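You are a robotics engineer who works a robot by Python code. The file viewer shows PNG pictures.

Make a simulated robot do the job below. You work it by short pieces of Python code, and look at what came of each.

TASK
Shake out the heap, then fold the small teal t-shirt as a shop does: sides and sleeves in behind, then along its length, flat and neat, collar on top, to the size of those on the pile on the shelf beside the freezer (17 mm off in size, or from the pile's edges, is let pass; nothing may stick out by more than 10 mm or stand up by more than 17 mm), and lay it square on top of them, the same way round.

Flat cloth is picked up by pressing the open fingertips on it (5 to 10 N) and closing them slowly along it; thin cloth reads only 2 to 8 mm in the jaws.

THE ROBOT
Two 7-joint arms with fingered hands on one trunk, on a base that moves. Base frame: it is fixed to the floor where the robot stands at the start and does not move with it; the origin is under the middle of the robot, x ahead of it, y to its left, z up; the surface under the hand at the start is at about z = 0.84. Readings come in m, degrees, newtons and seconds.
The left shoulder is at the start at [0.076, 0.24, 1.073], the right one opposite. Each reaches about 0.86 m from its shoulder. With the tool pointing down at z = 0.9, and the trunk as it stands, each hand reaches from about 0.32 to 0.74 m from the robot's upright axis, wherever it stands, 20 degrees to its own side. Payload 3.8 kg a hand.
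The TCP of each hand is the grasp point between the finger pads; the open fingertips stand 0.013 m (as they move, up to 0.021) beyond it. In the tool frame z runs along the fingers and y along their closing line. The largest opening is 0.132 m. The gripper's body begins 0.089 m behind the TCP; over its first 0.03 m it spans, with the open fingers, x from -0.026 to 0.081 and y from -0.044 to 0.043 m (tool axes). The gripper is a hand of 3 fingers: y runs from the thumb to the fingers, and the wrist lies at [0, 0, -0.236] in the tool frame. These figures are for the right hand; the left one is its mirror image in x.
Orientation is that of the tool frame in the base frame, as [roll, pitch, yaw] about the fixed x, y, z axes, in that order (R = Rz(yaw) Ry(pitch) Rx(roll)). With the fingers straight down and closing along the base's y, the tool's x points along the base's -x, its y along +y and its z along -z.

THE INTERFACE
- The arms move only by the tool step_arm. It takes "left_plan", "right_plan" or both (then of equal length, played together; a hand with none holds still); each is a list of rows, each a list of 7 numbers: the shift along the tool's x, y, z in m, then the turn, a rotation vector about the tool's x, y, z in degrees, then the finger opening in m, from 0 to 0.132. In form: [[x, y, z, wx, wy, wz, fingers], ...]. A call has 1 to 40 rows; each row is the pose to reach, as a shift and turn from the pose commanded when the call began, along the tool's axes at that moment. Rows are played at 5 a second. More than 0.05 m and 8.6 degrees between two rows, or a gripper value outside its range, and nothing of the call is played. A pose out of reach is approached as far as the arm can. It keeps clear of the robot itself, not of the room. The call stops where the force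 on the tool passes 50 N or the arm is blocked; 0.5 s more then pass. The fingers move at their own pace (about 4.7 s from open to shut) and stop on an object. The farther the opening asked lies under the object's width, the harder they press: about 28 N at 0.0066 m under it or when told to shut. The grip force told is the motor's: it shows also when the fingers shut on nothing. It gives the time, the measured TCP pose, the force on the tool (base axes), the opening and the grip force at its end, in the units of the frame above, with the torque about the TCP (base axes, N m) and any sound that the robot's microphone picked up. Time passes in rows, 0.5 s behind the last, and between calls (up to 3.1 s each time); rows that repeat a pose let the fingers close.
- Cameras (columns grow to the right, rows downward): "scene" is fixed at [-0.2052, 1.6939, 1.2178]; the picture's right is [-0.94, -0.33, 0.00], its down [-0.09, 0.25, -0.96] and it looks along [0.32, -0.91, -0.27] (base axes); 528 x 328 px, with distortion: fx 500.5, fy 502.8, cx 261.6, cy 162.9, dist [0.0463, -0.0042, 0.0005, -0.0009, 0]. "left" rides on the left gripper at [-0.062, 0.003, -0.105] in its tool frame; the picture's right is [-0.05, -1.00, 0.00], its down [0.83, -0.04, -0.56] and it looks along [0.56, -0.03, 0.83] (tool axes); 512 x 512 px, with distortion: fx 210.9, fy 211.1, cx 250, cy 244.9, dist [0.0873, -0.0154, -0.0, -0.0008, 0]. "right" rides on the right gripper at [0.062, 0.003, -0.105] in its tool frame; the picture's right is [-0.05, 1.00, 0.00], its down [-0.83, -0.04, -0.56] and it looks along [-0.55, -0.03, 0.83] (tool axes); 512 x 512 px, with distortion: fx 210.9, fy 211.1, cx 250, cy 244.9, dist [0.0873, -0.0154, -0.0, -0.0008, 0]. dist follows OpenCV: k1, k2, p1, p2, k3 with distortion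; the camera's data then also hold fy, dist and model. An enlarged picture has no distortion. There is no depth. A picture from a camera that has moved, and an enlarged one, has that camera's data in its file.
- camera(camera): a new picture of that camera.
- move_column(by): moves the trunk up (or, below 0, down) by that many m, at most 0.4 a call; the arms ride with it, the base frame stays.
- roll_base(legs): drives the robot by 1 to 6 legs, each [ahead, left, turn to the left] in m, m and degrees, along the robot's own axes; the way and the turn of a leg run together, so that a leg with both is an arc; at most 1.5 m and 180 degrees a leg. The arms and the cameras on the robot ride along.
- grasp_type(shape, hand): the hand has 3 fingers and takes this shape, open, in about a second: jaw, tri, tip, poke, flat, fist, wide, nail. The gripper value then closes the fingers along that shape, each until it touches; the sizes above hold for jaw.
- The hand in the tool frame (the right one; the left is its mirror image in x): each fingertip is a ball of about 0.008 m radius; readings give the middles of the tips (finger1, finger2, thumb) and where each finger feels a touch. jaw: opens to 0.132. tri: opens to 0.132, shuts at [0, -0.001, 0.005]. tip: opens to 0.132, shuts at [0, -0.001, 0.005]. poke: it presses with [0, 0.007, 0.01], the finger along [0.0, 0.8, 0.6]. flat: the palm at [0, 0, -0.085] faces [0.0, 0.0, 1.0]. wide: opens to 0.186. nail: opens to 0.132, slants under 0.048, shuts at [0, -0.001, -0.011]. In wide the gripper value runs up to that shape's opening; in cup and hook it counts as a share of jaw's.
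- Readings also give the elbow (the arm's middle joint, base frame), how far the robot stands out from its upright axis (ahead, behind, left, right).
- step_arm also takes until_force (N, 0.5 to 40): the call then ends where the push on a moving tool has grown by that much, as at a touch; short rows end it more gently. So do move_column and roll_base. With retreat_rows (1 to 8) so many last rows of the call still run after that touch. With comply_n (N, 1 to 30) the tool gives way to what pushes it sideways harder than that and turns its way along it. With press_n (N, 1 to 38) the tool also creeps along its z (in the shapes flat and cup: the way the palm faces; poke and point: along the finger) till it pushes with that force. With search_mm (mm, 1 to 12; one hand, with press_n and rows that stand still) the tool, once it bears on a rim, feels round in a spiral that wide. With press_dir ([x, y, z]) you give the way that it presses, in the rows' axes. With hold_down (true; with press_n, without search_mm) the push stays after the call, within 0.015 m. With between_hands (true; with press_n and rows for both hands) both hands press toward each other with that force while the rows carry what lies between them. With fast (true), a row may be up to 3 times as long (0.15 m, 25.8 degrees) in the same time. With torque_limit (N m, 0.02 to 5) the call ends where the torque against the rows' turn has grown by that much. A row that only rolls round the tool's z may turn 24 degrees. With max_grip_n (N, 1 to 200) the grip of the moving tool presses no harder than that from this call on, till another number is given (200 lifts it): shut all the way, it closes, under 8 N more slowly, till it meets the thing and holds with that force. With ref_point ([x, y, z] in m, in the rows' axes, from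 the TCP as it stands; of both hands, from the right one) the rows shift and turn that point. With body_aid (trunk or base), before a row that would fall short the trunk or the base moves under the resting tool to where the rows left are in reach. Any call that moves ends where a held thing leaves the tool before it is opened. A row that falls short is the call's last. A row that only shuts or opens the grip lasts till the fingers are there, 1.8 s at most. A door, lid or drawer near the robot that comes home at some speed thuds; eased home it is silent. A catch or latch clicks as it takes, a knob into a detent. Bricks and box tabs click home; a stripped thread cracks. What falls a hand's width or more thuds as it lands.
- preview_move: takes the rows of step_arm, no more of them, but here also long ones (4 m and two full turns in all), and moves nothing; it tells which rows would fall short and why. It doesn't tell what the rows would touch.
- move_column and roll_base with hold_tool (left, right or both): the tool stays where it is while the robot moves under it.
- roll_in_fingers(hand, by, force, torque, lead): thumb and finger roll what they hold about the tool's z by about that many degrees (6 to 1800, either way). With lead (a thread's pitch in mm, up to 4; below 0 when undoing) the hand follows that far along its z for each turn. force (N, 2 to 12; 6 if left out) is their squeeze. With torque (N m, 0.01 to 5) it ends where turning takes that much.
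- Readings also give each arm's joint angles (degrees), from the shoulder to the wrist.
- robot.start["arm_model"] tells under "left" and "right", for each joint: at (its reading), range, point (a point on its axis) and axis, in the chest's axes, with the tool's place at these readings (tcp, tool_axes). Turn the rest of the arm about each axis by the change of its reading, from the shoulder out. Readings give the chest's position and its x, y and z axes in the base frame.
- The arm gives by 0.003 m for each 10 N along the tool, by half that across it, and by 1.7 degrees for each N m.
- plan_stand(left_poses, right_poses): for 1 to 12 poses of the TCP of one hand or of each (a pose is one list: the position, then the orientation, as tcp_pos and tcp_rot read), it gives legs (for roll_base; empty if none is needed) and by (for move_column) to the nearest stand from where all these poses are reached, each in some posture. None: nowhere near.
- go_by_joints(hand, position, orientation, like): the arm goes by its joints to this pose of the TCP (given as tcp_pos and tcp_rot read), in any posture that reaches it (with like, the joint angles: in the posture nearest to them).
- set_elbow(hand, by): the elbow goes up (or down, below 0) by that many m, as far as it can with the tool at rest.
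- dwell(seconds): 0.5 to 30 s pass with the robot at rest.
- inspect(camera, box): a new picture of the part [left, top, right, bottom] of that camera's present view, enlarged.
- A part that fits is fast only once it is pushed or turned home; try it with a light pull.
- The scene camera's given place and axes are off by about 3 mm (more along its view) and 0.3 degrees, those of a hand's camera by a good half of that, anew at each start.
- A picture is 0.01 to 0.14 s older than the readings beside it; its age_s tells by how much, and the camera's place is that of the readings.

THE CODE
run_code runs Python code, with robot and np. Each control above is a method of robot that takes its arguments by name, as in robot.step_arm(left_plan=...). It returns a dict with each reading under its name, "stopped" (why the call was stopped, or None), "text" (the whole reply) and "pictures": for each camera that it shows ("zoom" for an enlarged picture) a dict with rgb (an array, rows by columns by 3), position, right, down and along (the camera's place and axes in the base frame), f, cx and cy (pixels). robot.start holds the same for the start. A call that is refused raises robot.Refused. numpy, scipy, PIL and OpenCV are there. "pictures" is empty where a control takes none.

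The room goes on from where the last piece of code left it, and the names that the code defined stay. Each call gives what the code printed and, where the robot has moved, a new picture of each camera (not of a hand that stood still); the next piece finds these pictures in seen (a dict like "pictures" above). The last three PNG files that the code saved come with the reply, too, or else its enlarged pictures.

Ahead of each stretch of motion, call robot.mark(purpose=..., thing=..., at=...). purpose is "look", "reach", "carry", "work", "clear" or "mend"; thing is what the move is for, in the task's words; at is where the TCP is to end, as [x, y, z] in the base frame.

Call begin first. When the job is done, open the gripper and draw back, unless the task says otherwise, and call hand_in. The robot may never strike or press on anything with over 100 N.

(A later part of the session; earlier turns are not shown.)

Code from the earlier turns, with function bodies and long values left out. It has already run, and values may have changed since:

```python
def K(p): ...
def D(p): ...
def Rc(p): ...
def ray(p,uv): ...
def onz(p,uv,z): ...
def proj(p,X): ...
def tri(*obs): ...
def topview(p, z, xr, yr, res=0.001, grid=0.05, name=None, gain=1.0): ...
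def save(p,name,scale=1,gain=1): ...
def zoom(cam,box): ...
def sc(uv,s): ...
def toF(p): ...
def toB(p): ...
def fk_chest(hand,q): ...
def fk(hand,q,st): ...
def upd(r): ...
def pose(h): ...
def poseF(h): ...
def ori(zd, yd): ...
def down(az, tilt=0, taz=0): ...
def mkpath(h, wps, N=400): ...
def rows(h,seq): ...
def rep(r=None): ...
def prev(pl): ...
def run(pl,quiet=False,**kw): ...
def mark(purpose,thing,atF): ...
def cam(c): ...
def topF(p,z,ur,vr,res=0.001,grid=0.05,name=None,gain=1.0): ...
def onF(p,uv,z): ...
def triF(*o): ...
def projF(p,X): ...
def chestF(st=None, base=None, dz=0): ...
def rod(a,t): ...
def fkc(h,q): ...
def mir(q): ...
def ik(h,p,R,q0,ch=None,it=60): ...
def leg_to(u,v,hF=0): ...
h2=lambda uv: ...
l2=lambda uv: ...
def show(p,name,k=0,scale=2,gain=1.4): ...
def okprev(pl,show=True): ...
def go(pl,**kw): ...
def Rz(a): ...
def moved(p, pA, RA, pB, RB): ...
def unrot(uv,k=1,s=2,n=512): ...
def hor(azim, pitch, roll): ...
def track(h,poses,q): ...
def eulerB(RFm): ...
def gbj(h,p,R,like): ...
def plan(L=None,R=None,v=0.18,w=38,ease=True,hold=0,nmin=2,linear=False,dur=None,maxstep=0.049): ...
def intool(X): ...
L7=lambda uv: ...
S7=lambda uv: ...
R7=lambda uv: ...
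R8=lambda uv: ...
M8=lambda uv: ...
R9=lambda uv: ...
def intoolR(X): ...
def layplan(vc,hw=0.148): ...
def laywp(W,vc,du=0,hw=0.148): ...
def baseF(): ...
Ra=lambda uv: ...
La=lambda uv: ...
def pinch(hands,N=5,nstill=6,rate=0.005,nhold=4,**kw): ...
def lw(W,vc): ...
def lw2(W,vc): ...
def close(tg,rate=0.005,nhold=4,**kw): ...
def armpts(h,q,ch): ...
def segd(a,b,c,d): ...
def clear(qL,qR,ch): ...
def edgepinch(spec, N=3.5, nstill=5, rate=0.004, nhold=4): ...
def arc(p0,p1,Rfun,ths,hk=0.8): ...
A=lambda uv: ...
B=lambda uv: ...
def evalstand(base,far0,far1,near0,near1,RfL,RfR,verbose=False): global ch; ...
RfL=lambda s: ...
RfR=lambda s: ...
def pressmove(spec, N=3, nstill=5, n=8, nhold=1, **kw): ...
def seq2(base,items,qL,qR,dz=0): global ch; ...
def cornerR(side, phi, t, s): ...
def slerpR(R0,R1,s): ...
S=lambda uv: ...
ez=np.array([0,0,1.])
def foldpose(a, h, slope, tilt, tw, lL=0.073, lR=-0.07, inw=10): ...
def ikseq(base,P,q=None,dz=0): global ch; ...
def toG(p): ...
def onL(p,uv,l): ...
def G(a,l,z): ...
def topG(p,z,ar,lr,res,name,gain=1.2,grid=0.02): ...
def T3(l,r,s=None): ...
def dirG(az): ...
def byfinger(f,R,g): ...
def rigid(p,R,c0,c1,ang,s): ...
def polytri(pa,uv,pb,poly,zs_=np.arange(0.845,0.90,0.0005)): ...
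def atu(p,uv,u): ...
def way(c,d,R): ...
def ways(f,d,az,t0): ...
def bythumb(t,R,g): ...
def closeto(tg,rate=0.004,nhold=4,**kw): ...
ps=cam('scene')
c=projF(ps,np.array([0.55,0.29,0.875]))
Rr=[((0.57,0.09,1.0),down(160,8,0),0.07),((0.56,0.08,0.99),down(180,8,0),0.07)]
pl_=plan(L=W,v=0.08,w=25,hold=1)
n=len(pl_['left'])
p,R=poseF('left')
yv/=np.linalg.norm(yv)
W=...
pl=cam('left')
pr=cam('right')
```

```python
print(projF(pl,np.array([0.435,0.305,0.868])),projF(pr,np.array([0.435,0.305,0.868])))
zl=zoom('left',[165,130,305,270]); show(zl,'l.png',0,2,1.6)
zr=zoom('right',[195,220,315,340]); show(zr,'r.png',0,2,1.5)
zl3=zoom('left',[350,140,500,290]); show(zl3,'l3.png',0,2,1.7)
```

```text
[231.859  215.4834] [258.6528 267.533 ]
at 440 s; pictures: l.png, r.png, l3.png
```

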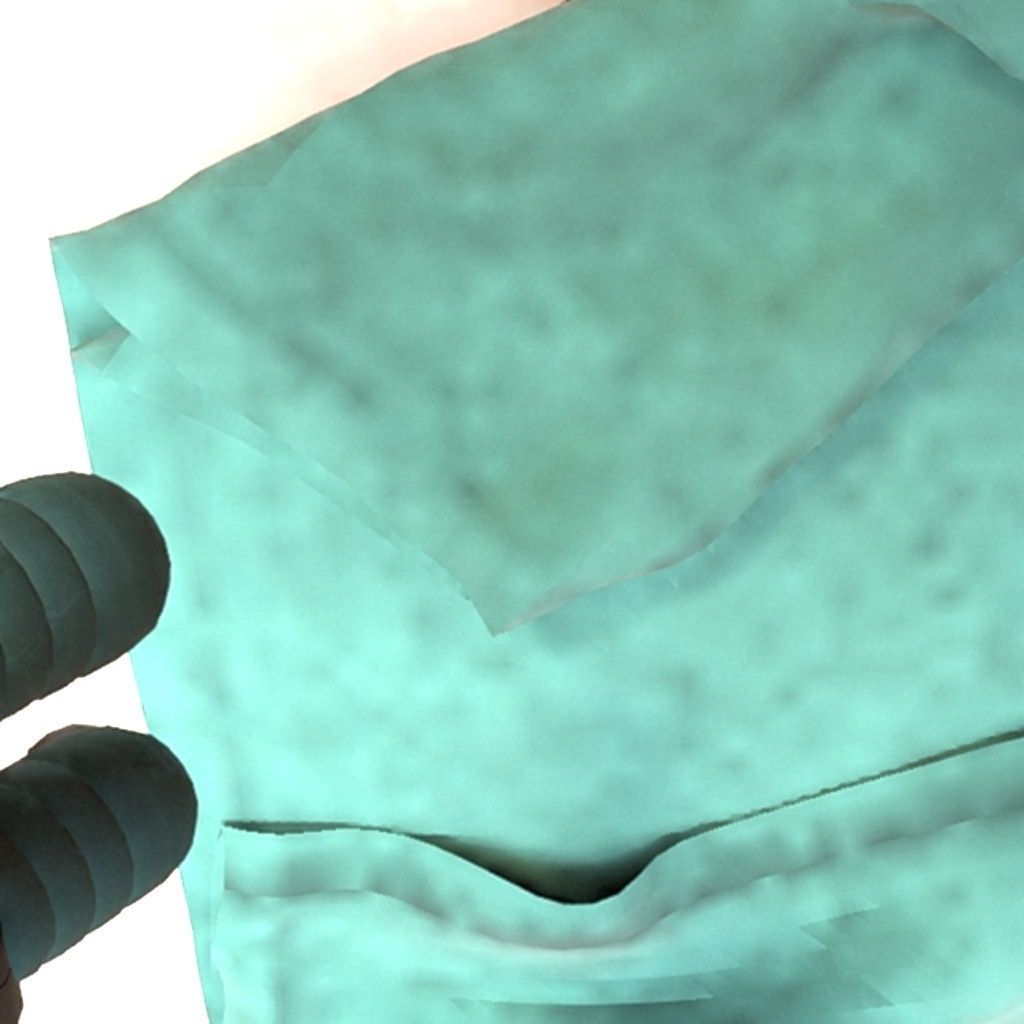

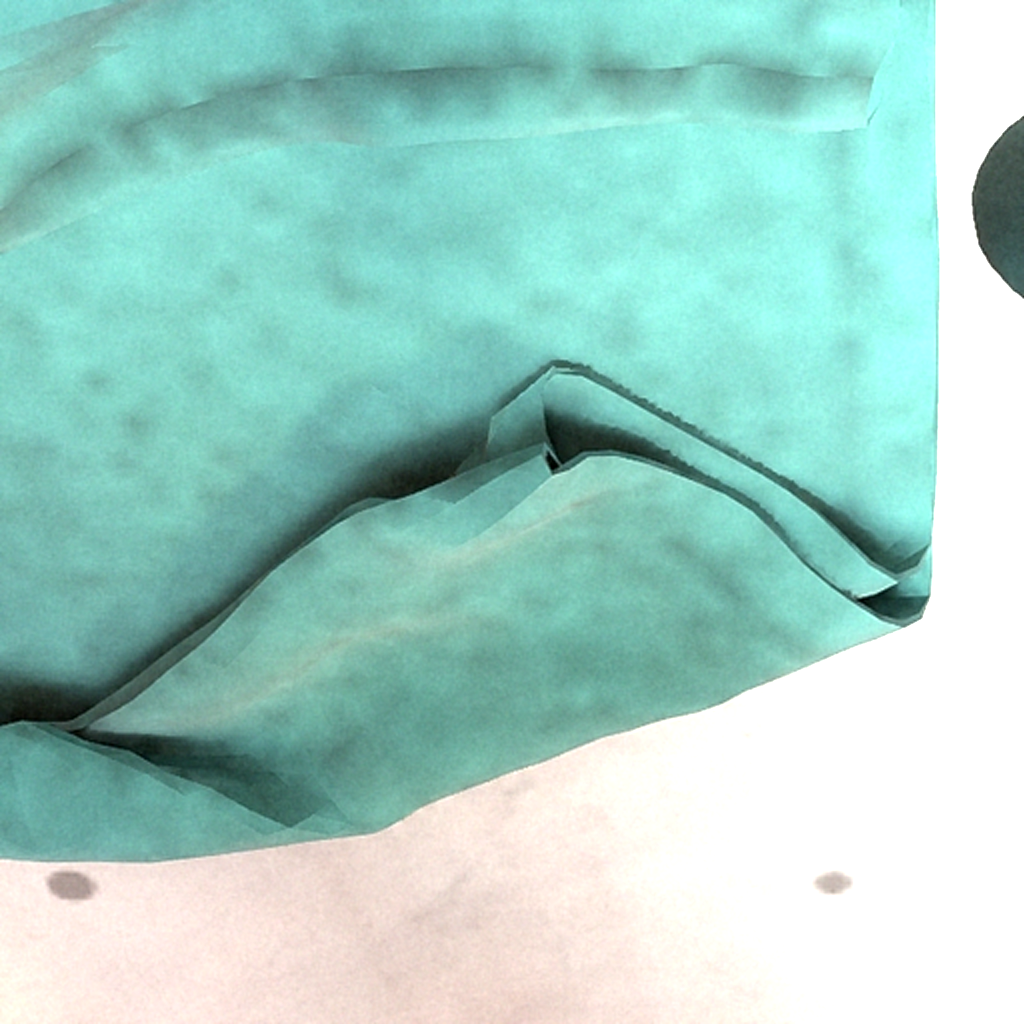

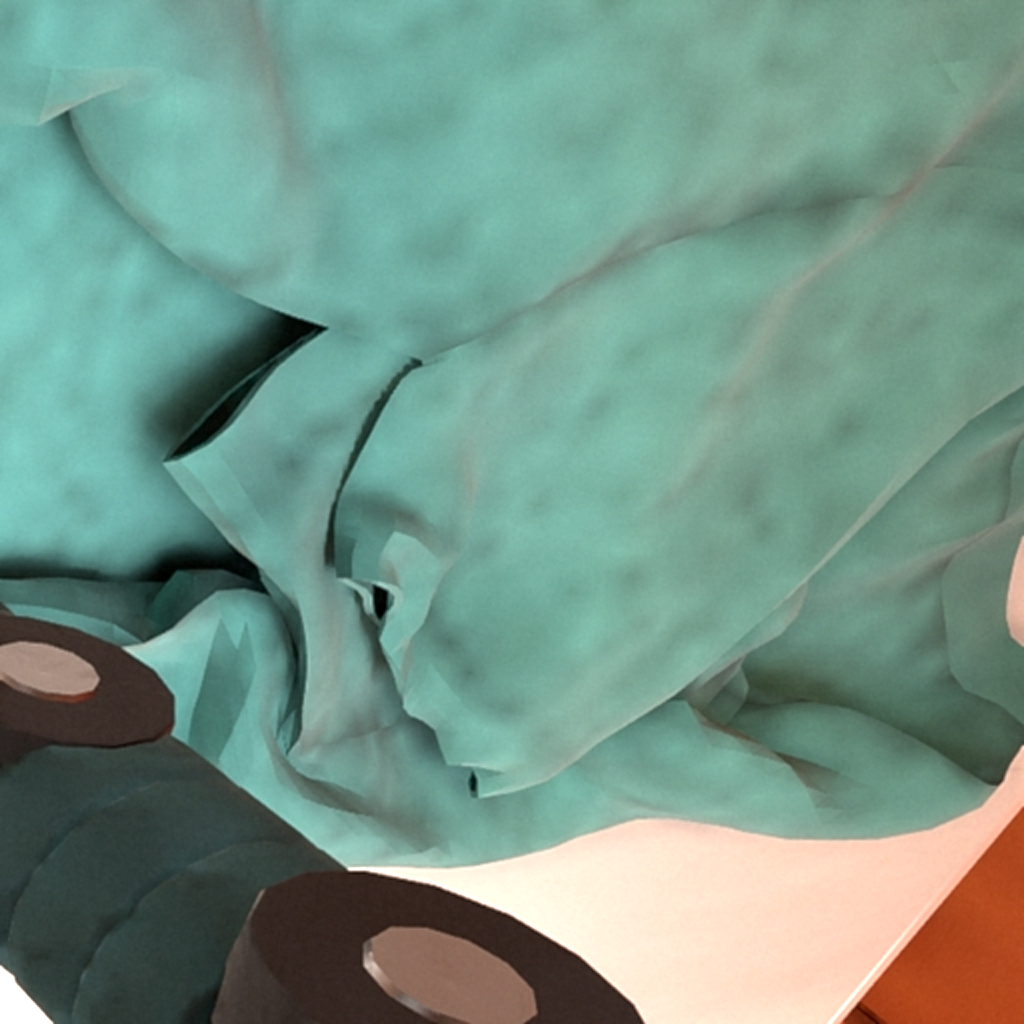

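```python
print('upper corner',triF((zl,S((497,634))),(zr,S((545,447)))))
print('fold corner',triF((zl,S((52,240))),(zr,S((920,620)))))
print('lower corner',onF(zr,S((555,368)),0.856))
poly=[(556,470),(590,452),(640,458),(720,490),(780,530),(830,580),(900,622)]
for uv in [(465,590),(400,535),(330,482),(250,425),(180,380),(120,325)]: print(uv,polytri(zl,uv,zr,poly))
print('R flap corner',triF((zl,S((225,825))),(zr,S((872,80)))), onF(zl,S((225,825)),0.853))
print('cuff bump',triF((zl3,S((400,535))),(ps,projF(ps,np.array([0.64,0.285,0.88])))) , 'cuff top',onF(zl3,S((475,795)),0.875))
P=[(((0.42,0.32,0.865),down(228,5,48)),((0.675,0.275,0.88),down(180,30,0))),
   (((0.38,0.33,0.89),down(200,5,20)),((0.675,0.275,0.88),down(180,30,0))),
   (((0.36,0.34,0.865),down(184,0,0)),((0.675,0.275,0.88),down(180,30,0))),
   (((0.36,0.34,0.865),down(184,20,0)),((0.675,0.275,0.88),down(170,30,15)))]
P=[((np.array(a[0]),a[1]),(np.array(b[0]),b[1])) for a,b in P]
o=ikseq(baseF(),P)
```

```text
upper corner (array([0.4357, 0.3059, 0.8752]), [0.001, 0.001])
fold corner (array([0.3754, 0.3553, 0.8631]), [0.0025, 0.0025])
lower corner [0.4335 0.306  0.856 ]
(465, 590) (np.float64(0.0), array([0.432 , 0.3117, 0.873 ]))
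(400, 535) (np.float64(0.4), array([0.4224, 0.3166, 0.8655]))
(330, 482) (np.float64(0.3), array([0.4124, 0.3234, 0.863 ]))
(250, 425) (np.float64(0.6), array([0.4017, 0.3314, 0.863 ]))
(180, 380) (np.float64(0.4), array([0.3931, 0.3382, 0.8655]))
(120, 325) (np.float64(0.6), array([0.3862, 0.3456, 0.8665]))
R flap corner (array([0.3881, 0.2564, 0.8517]), [0.0022, 0.0022]) [0.3906 0.2574 0.853 ]
cuff bump (array([0.6247, 0.3113, 0.8824]), [0.0064, 0.0064]) cuff top [0.6615 0.2571 0.875 ]
[0.42  0.32  0.865] [124.  45. -88. 109. -84.  81. 134.] 0.0 0.0 [0.675 0.275 0.88 ] [ 122.   37.  -92.   72.   75.  -67. -108.] 0.0 0.0 cl 0.143
[0.38 0.33 0.89] [127.  50. -88. 120. -82.  79. 113.] 0.0 0.0 [0.675 0.275 0.88 ] [ 119.   37.  -88.   72.   72.  -69. -109.] 0.0 0.0 cl 0.19
[0.36  0.34  0.865] [123.  52. -88. 122. -82.  76.  96.] 0.0 0.0 [0.675 0.275 0.88 ] [ 118.   37.  -86.   72.   70.  -70. -110.] 0.0 0.0 cl 0.202
[0.36  0.34  0.865] [ 125.   51.  -91.  137. -105.   80.  117.] 0.0 0.0 [0.675 0.275 0.88 ] [ 114.   41.  -80.   76.   71.  -66. -102.] 0.0 0.0 cl 0.276
at 440 s; pictures: none, as the robot has not moved
```

```python
RLp=down(231,-1.5,51); tL=np.array([0.436,0.3375,0.8590])
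RA=down(180,30,0); fA=np.array([0.668,0.282,0.8675])
wl=[bythumb(tL+0.045*ez,RLp,0.034),bythumb(tL,RLp,0.028)]
wr=[byfinger(fA+np.array([-0.02,-0.01,0.055]),down(180,26,0),0.06),byfinger(fA,RA,0.06)]
mark('reach','left flap of the teal t-shirt',wl[-1][0])
r=go(plan(L=wl,R=wr,dur=[1.8,1.2],hold=3))
print(r.get('left_mean force'),r.get('right_mean force'))
pl=cam('left'); pr=cam('right')
show(zoom('left',[170,140,350,320]),'l.png',0,2,1.6); show(pr,'r.png',0,2,1.5)
show(zoom('scene',[int(c[0]-100),int(c[1]-56),int(c[0]+80),int(c[1]+56)]),'zs.png',0,2,1.4)
```

```text
left F [0.4211 0.3194 0.8647] z [-0.02 -0.02 -1.  ] y [-0.63 -0.77  0.03] w 0.0281 ff 0.1 f [0.2, -0.4, 2.7] q [110.5, 45.9, -72.9, 106.8, -86.9, 88.8, 132.7]
right F [0.6984 0.2832 0.8914] z [ 0.5   0.   -0.87] y [-0.87 -0.   -0.5 ] w 0.0592 ff 0.0 f [0.1, -0.9, 1.9] q [124.4, 32.9, -96.2, 62.7, 81.7, -63.5, -114.7]
stopped: None t 444.4
[0.24, -0.39, 2.85] [-0.16, -0.91, 1.81]
at 444 s; pictures: scene, right, left, l.png, r.png, zs.png
```

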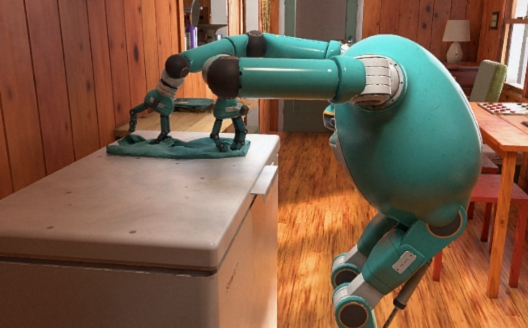

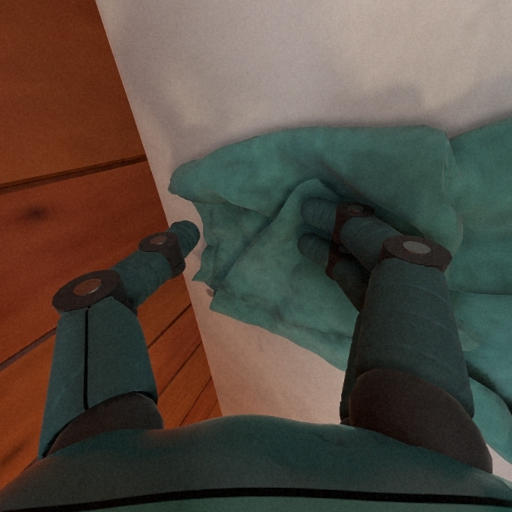

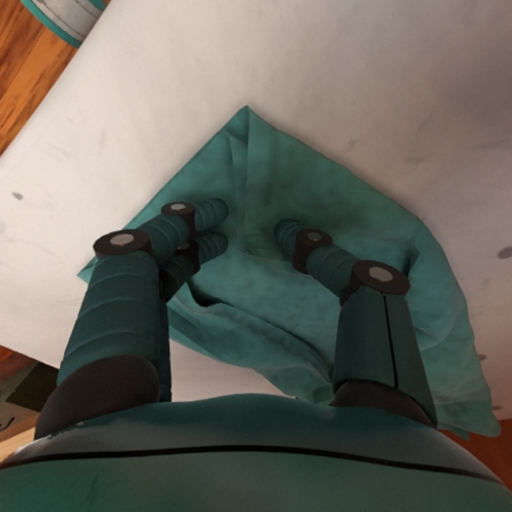

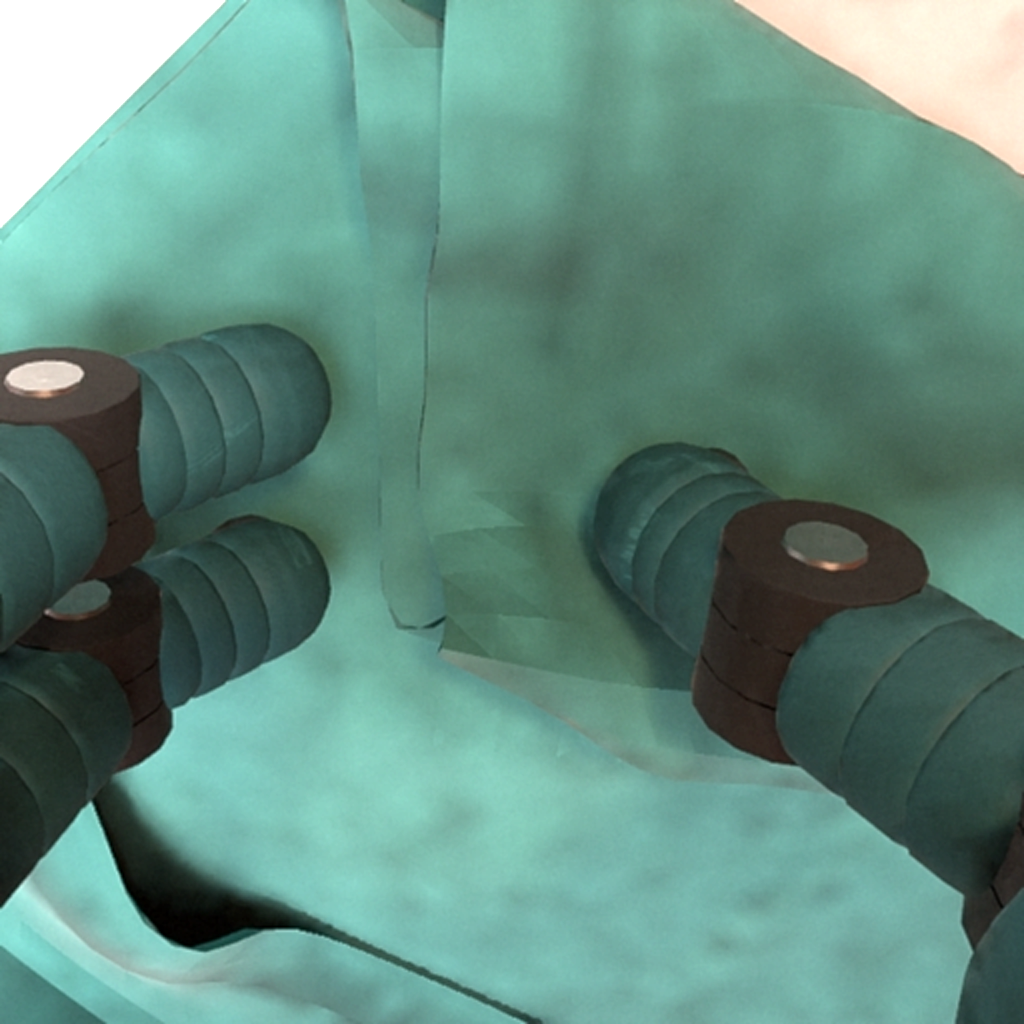

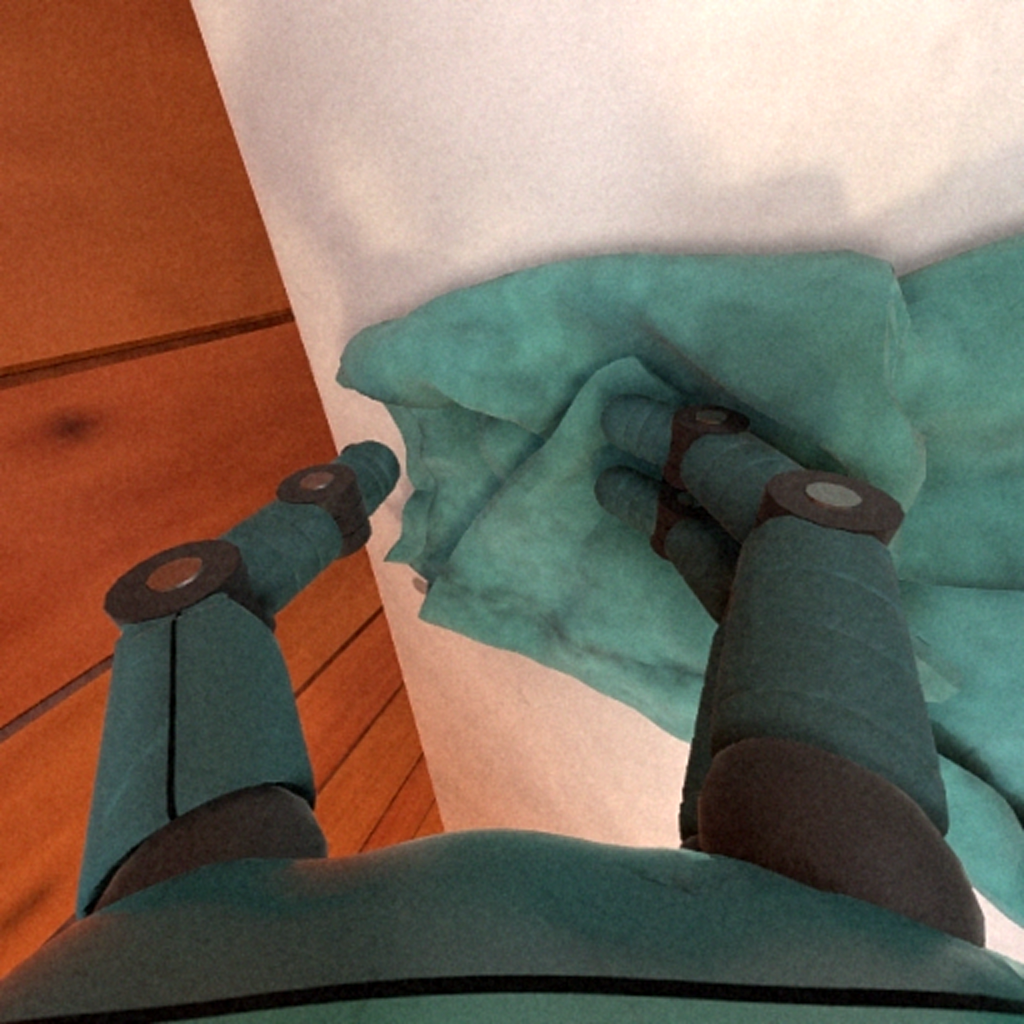

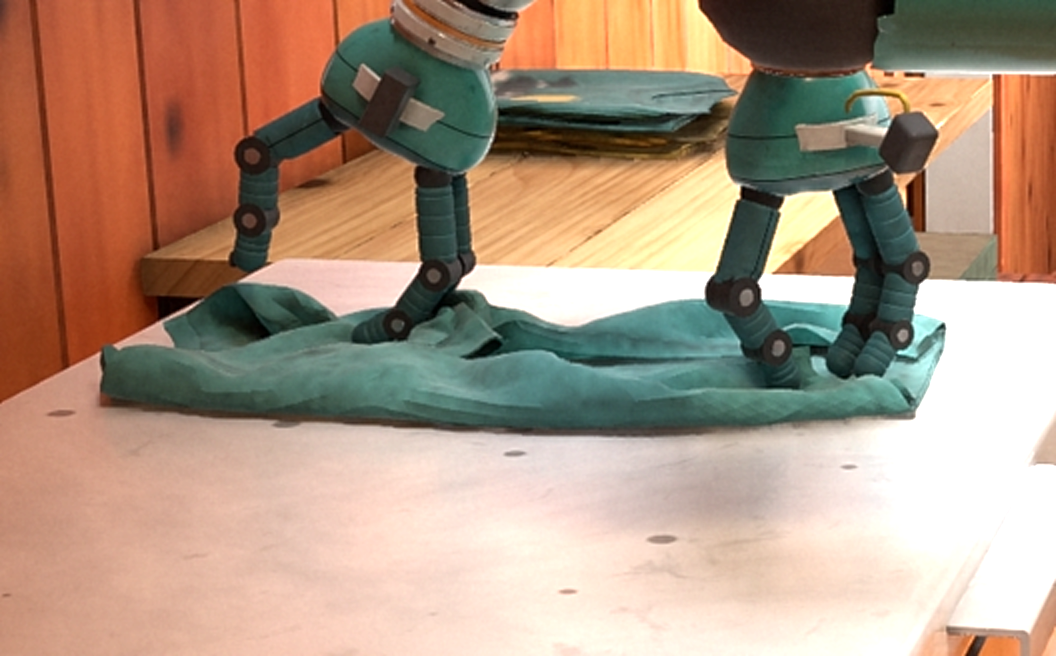

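```python
R1=down(231,1.0,51)
a=bythumb(tL+0.0004*ez,R1,0.003)
r=closeto({'left':(a[0],R1)})
p,R=poseF('left')
r=go(plan(L=[(p+np.array([-0.008,0.004,0.022]),down(224,2,44),0.0)],v=0.04,hold=1))
pl=cam('left')
show(pl,'l.png',0,2,1.6)
show(zoom('scene',[int(c[0]-20),int(c[1]-36),int(c[0]+80),int(c[1]+26)]),'zs.png',0,2,1.4)
```

```text
left F [0.4299 0.33   0.8634] z [ 0.01  0.01 -1.  ] y [-0.63 -0.77 -0.01] w 0.007 ff 28.3 f [0.0, -0.7, 0.9] q [110.9, 46.4, -73.6, 106.5, -88.2, 89.7, 131.9]
right F [0.6984 0.2833 0.8916] z [ 0.5   0.   -0.87] y [-0.87 -0.   -0.5 ] w 0.0596 ff 0.1 f [0.4, -0.7, 2.2] q [124.5, 32.9, -96.2, 62.7, 81.7, -63.5, -114.7]
stopped: None t 447.1
left F [0.4218 0.3338 0.885 ] z [ 0.03  0.03 -1.  ] y [-0.72 -0.7  -0.04] w 0.0067 ff 27.9 f [-0.1, -0.2, 0.5] q [113.0, 47.4, -72.6, 109.0, -86.9, 92.0, 127.7]
right F [0.6985 0.2833 0.8915] z [ 0.5   0.   -0.87] y [-0.87 -0.   -0.5 ] w 0.0596 ff 0.1 f [0.3, -1.1, 2.4] q [124.5, 32.9, -96.2, 62.7, 81.7, -63.5, -114.7]
stopped: None t 448.8
at 449 s; pictures: scene, left, l.png, zs.png
```

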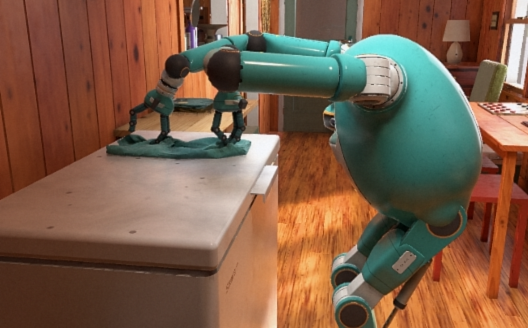

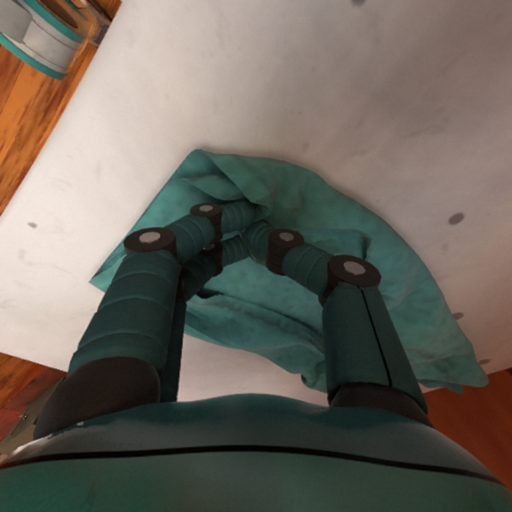

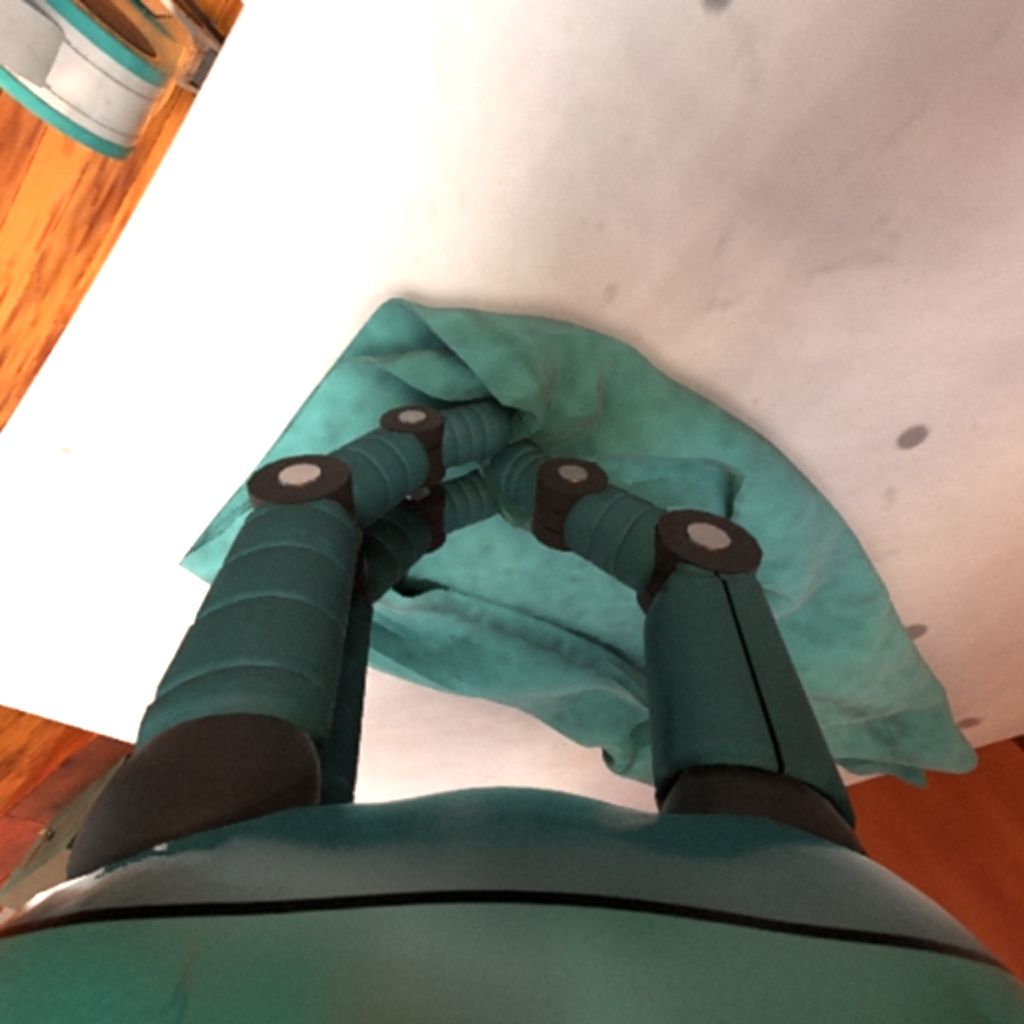

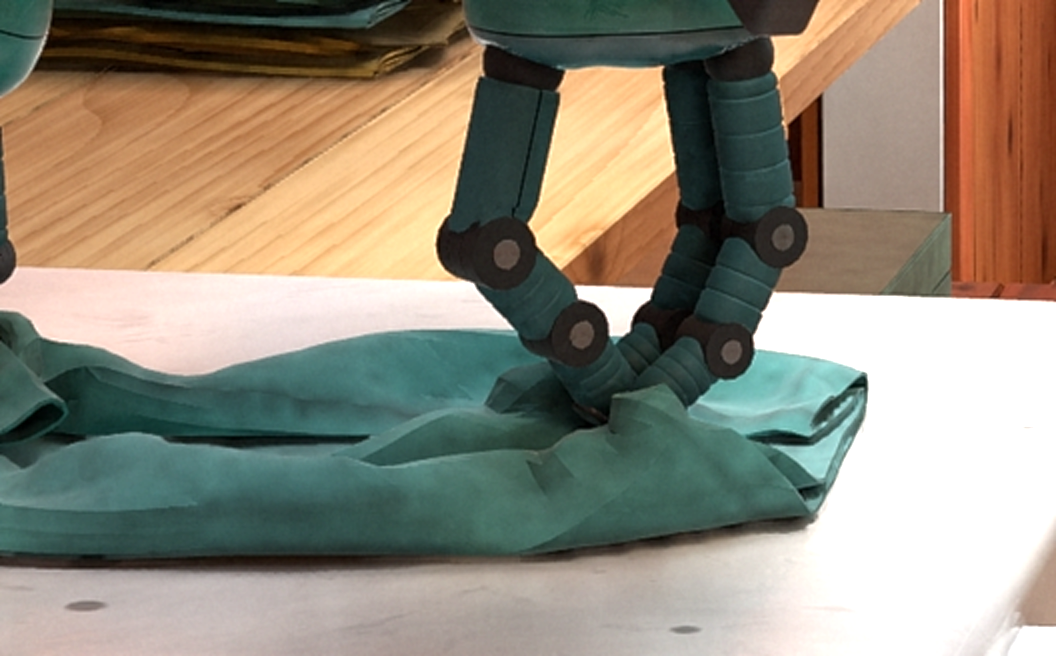

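```python
show(zoom('left',[150,140,290,280]),'l.png',0,2,1.7)
show(zoom('scene',[int(c[0]+14),int(c[1]-10),int(c[0]+70),int(c[1]+25)]),'zs.png',0,2,1.6)
```

```text
at 453 s; pictures: l.png, zs.png
```

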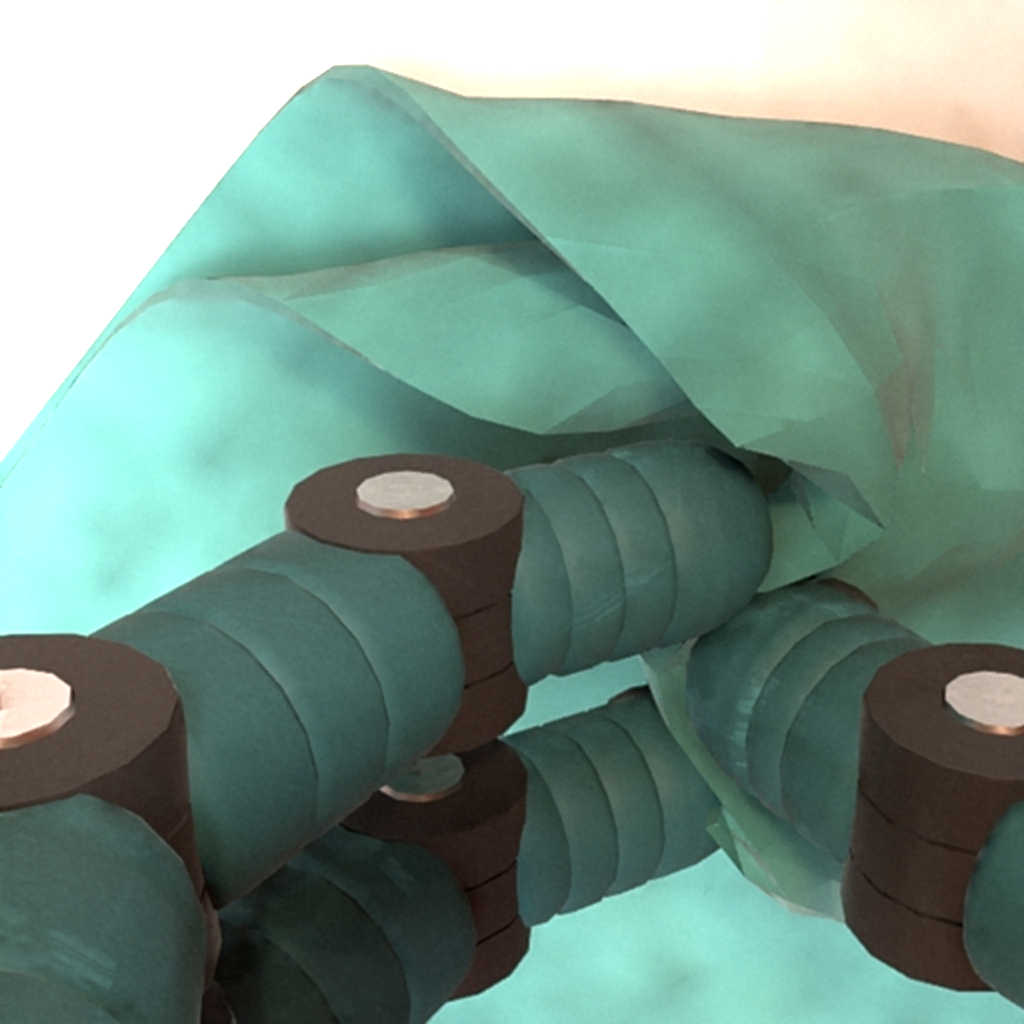

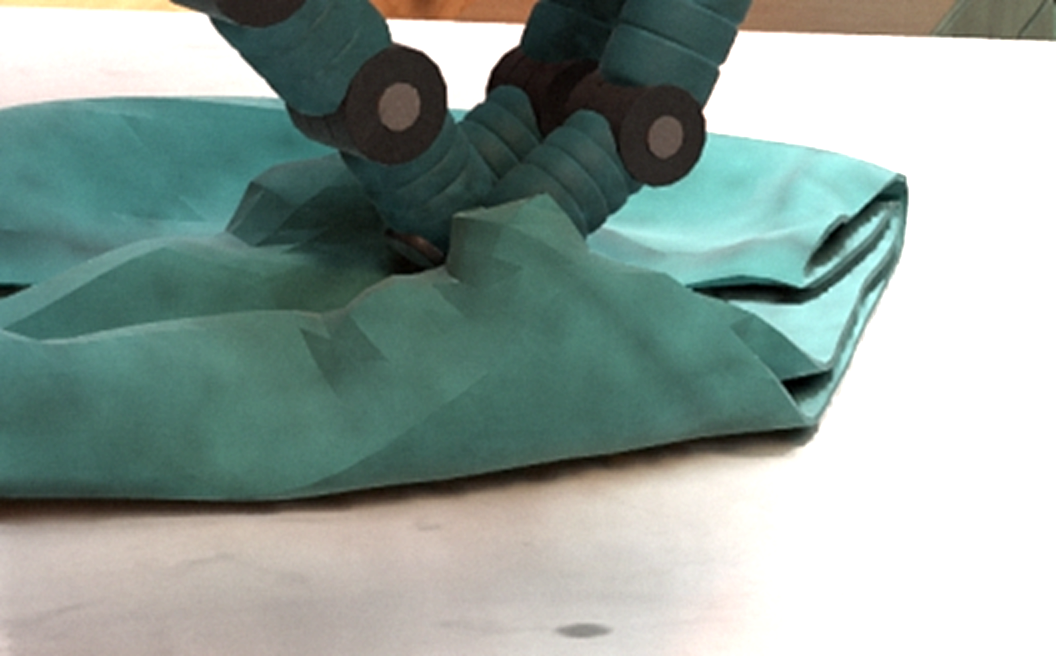

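```python
mark('work','left flap of the teal t-shirt',(0.380,0.335,0.875))
r=go(plan(L=[((0.402,0.345,0.893),down(205,4,25),0.0),((0.380,0.338,0.880),down(184,8,4),0.0)],v=0.04,w=25,hold=1))
pl=cam('left')
show(pl,'l.png',0,2,1.6)
topF(pl,0.856,(0.30,0.70),(0.10,0.50),name='tl.png',gain=1.2,res=0.0005)
show(zoom('scene',[int(c[0]-100),int(c[1]-56),int(c[0]+80),int(c[1]+56)]),'zs.png',0,2,1.4)
```

```text
left F [0.3799 0.3381 0.8794] z [ 0.14  0.01 -0.99] y [-0.99 -0.07 -0.14] w 0.0056 ff 28.0 f [0.5, -0.2, 0.3] q [112.7, 50.3, -72.8, 124.1, -92.9, 90.3, 99.8]
right F [0.6984 0.2834 0.8913] z [ 0.5   0.   -0.87] y [-0.87 -0.   -0.5 ] w 0.0596 ff 0.0 f [0.3, -0.7, 2.4] q [125.3, 32.9, -97.7, 62.7, 83.0, -62.7, -114.6]
stopped: None t 456.2
at 457 s; pictures: scene, left, l.png, tl.png, zs.png
```

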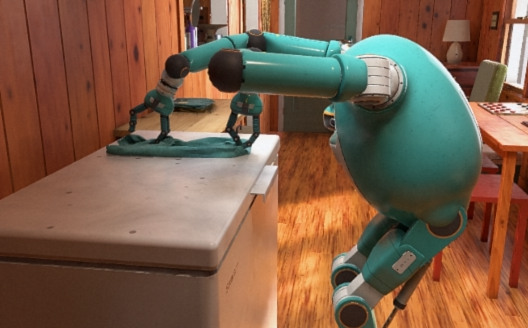

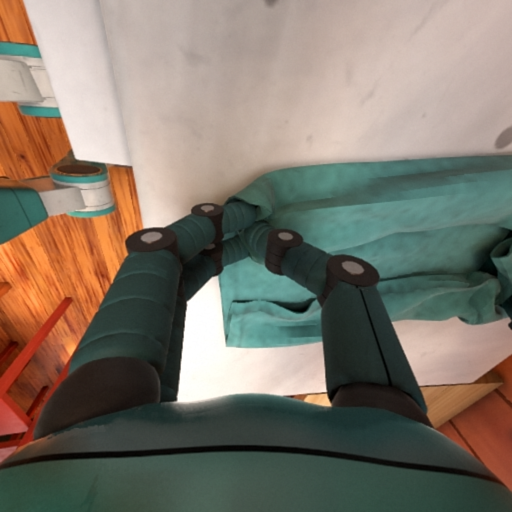

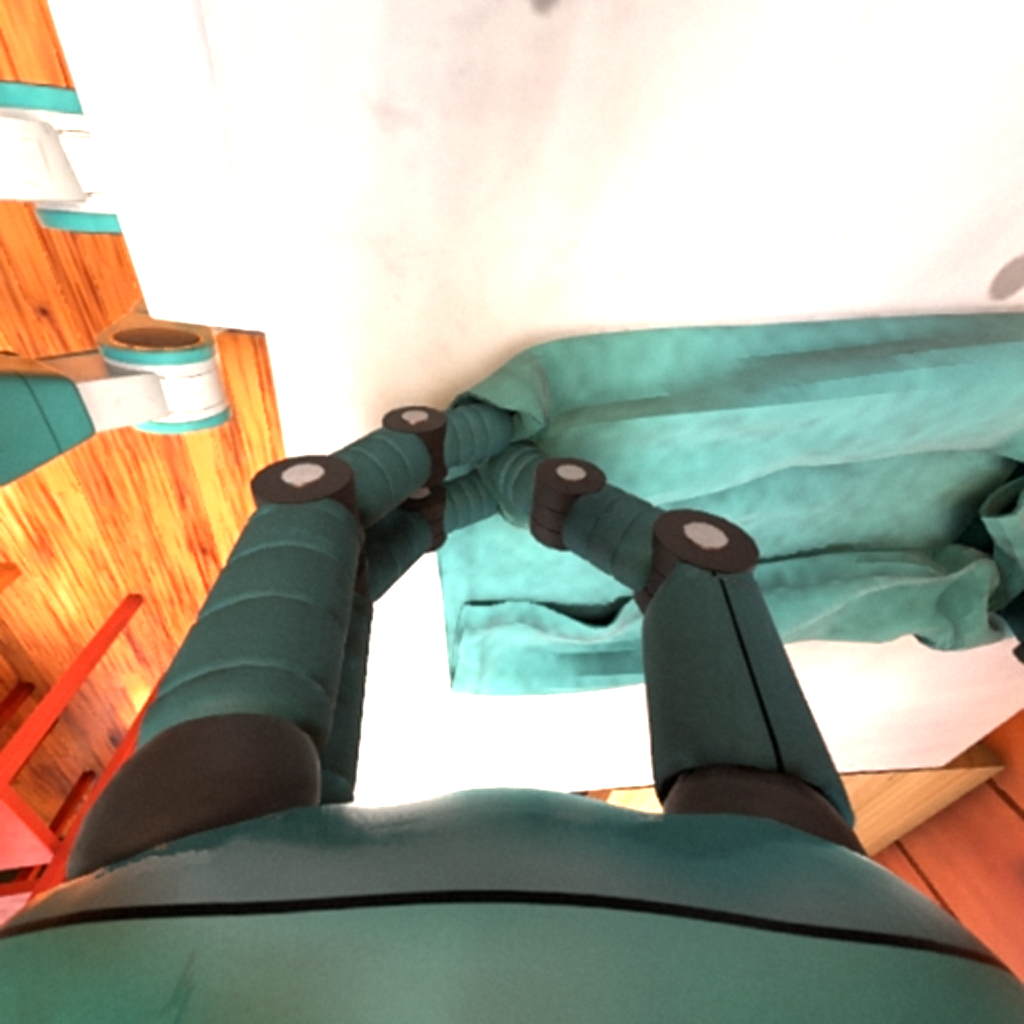

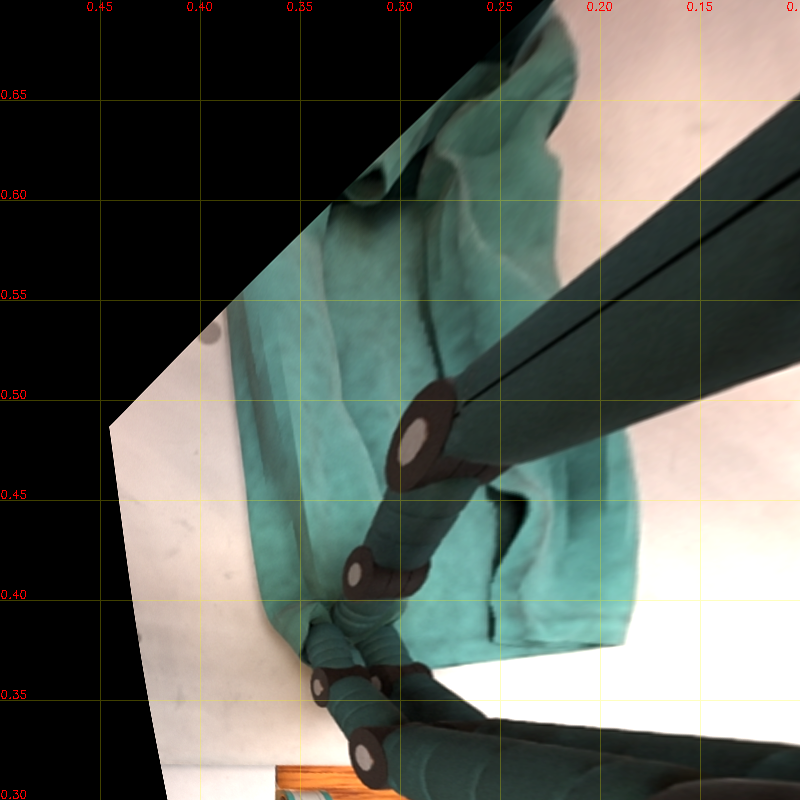

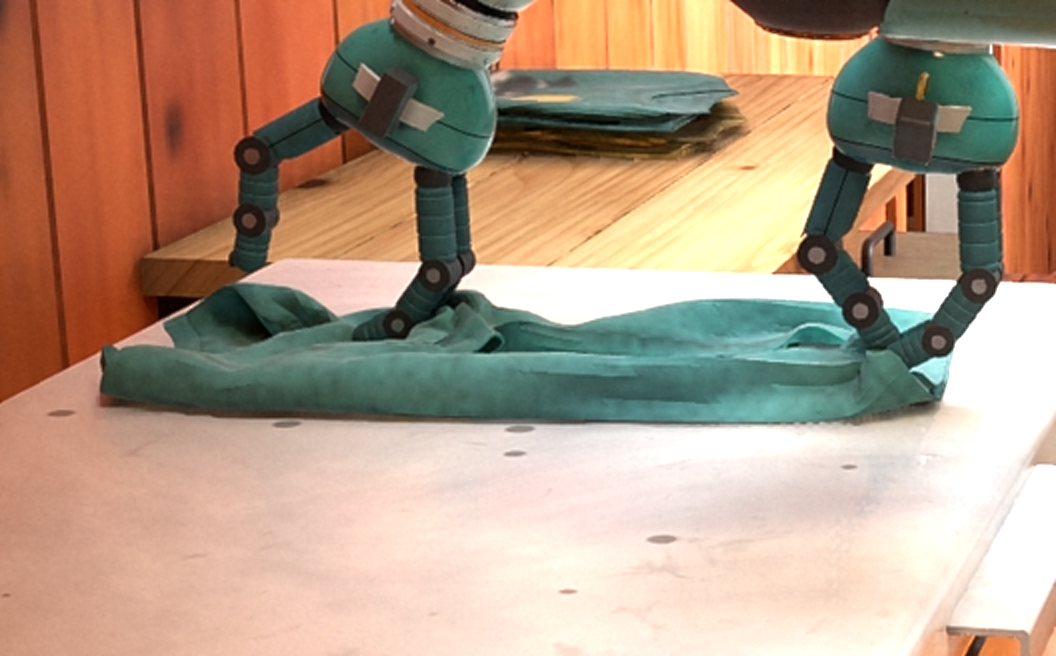

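```python
r=go(plan(L=[((0.374,0.333,0.872),down(186,3,6),0.0),((0.373,0.332,0.8635),down(186,0,6),0.0),((0.361,0.331,0.8635),down(186,0,6),0.0)],dur=[0.6,0.6,1.0],linear=True,hold=3))
print(r.get('left_mean force'),r.get('right_mean force'))
pl=cam('left'); pr=cam('right')
show(pl,'l.png',0,2,1.6); show(pr,'r.png',0,2,1.6)
show(zoom('scene',[int(c[0]-100),int(c[1]-56),int(c[0]+80),int(c[1]+56)]),'zs.png',0,2,1.4)
```

```text
left F [0.3612 0.331  0.8643] z [-0. -0. -1.] y [-0.99 -0.1   0.  ] w 0.0052 ff 27.6 f [1.4, 0.4, 1.7] q [110.0, 48.8, -72.3, 120.9, -87.5, 89.4, 99.1]
right F [0.6984 0.2834 0.8915] z [ 0.5   0.   -0.87] y [-0.87 -0.   -0.5 ] w 0.0596 ff 0.0 f [-0.1, -0.5, 2.9] q [125.3, 32.9, -97.7, 62.7, 83.0, -62.7, -114.6]
stopped: None t 459.9
[1.32, 0.44, 1.64] [-0.03, -0.76, 2.92]
at 461 s; pictures: scene, left, l.png, r.png, zs.png
```

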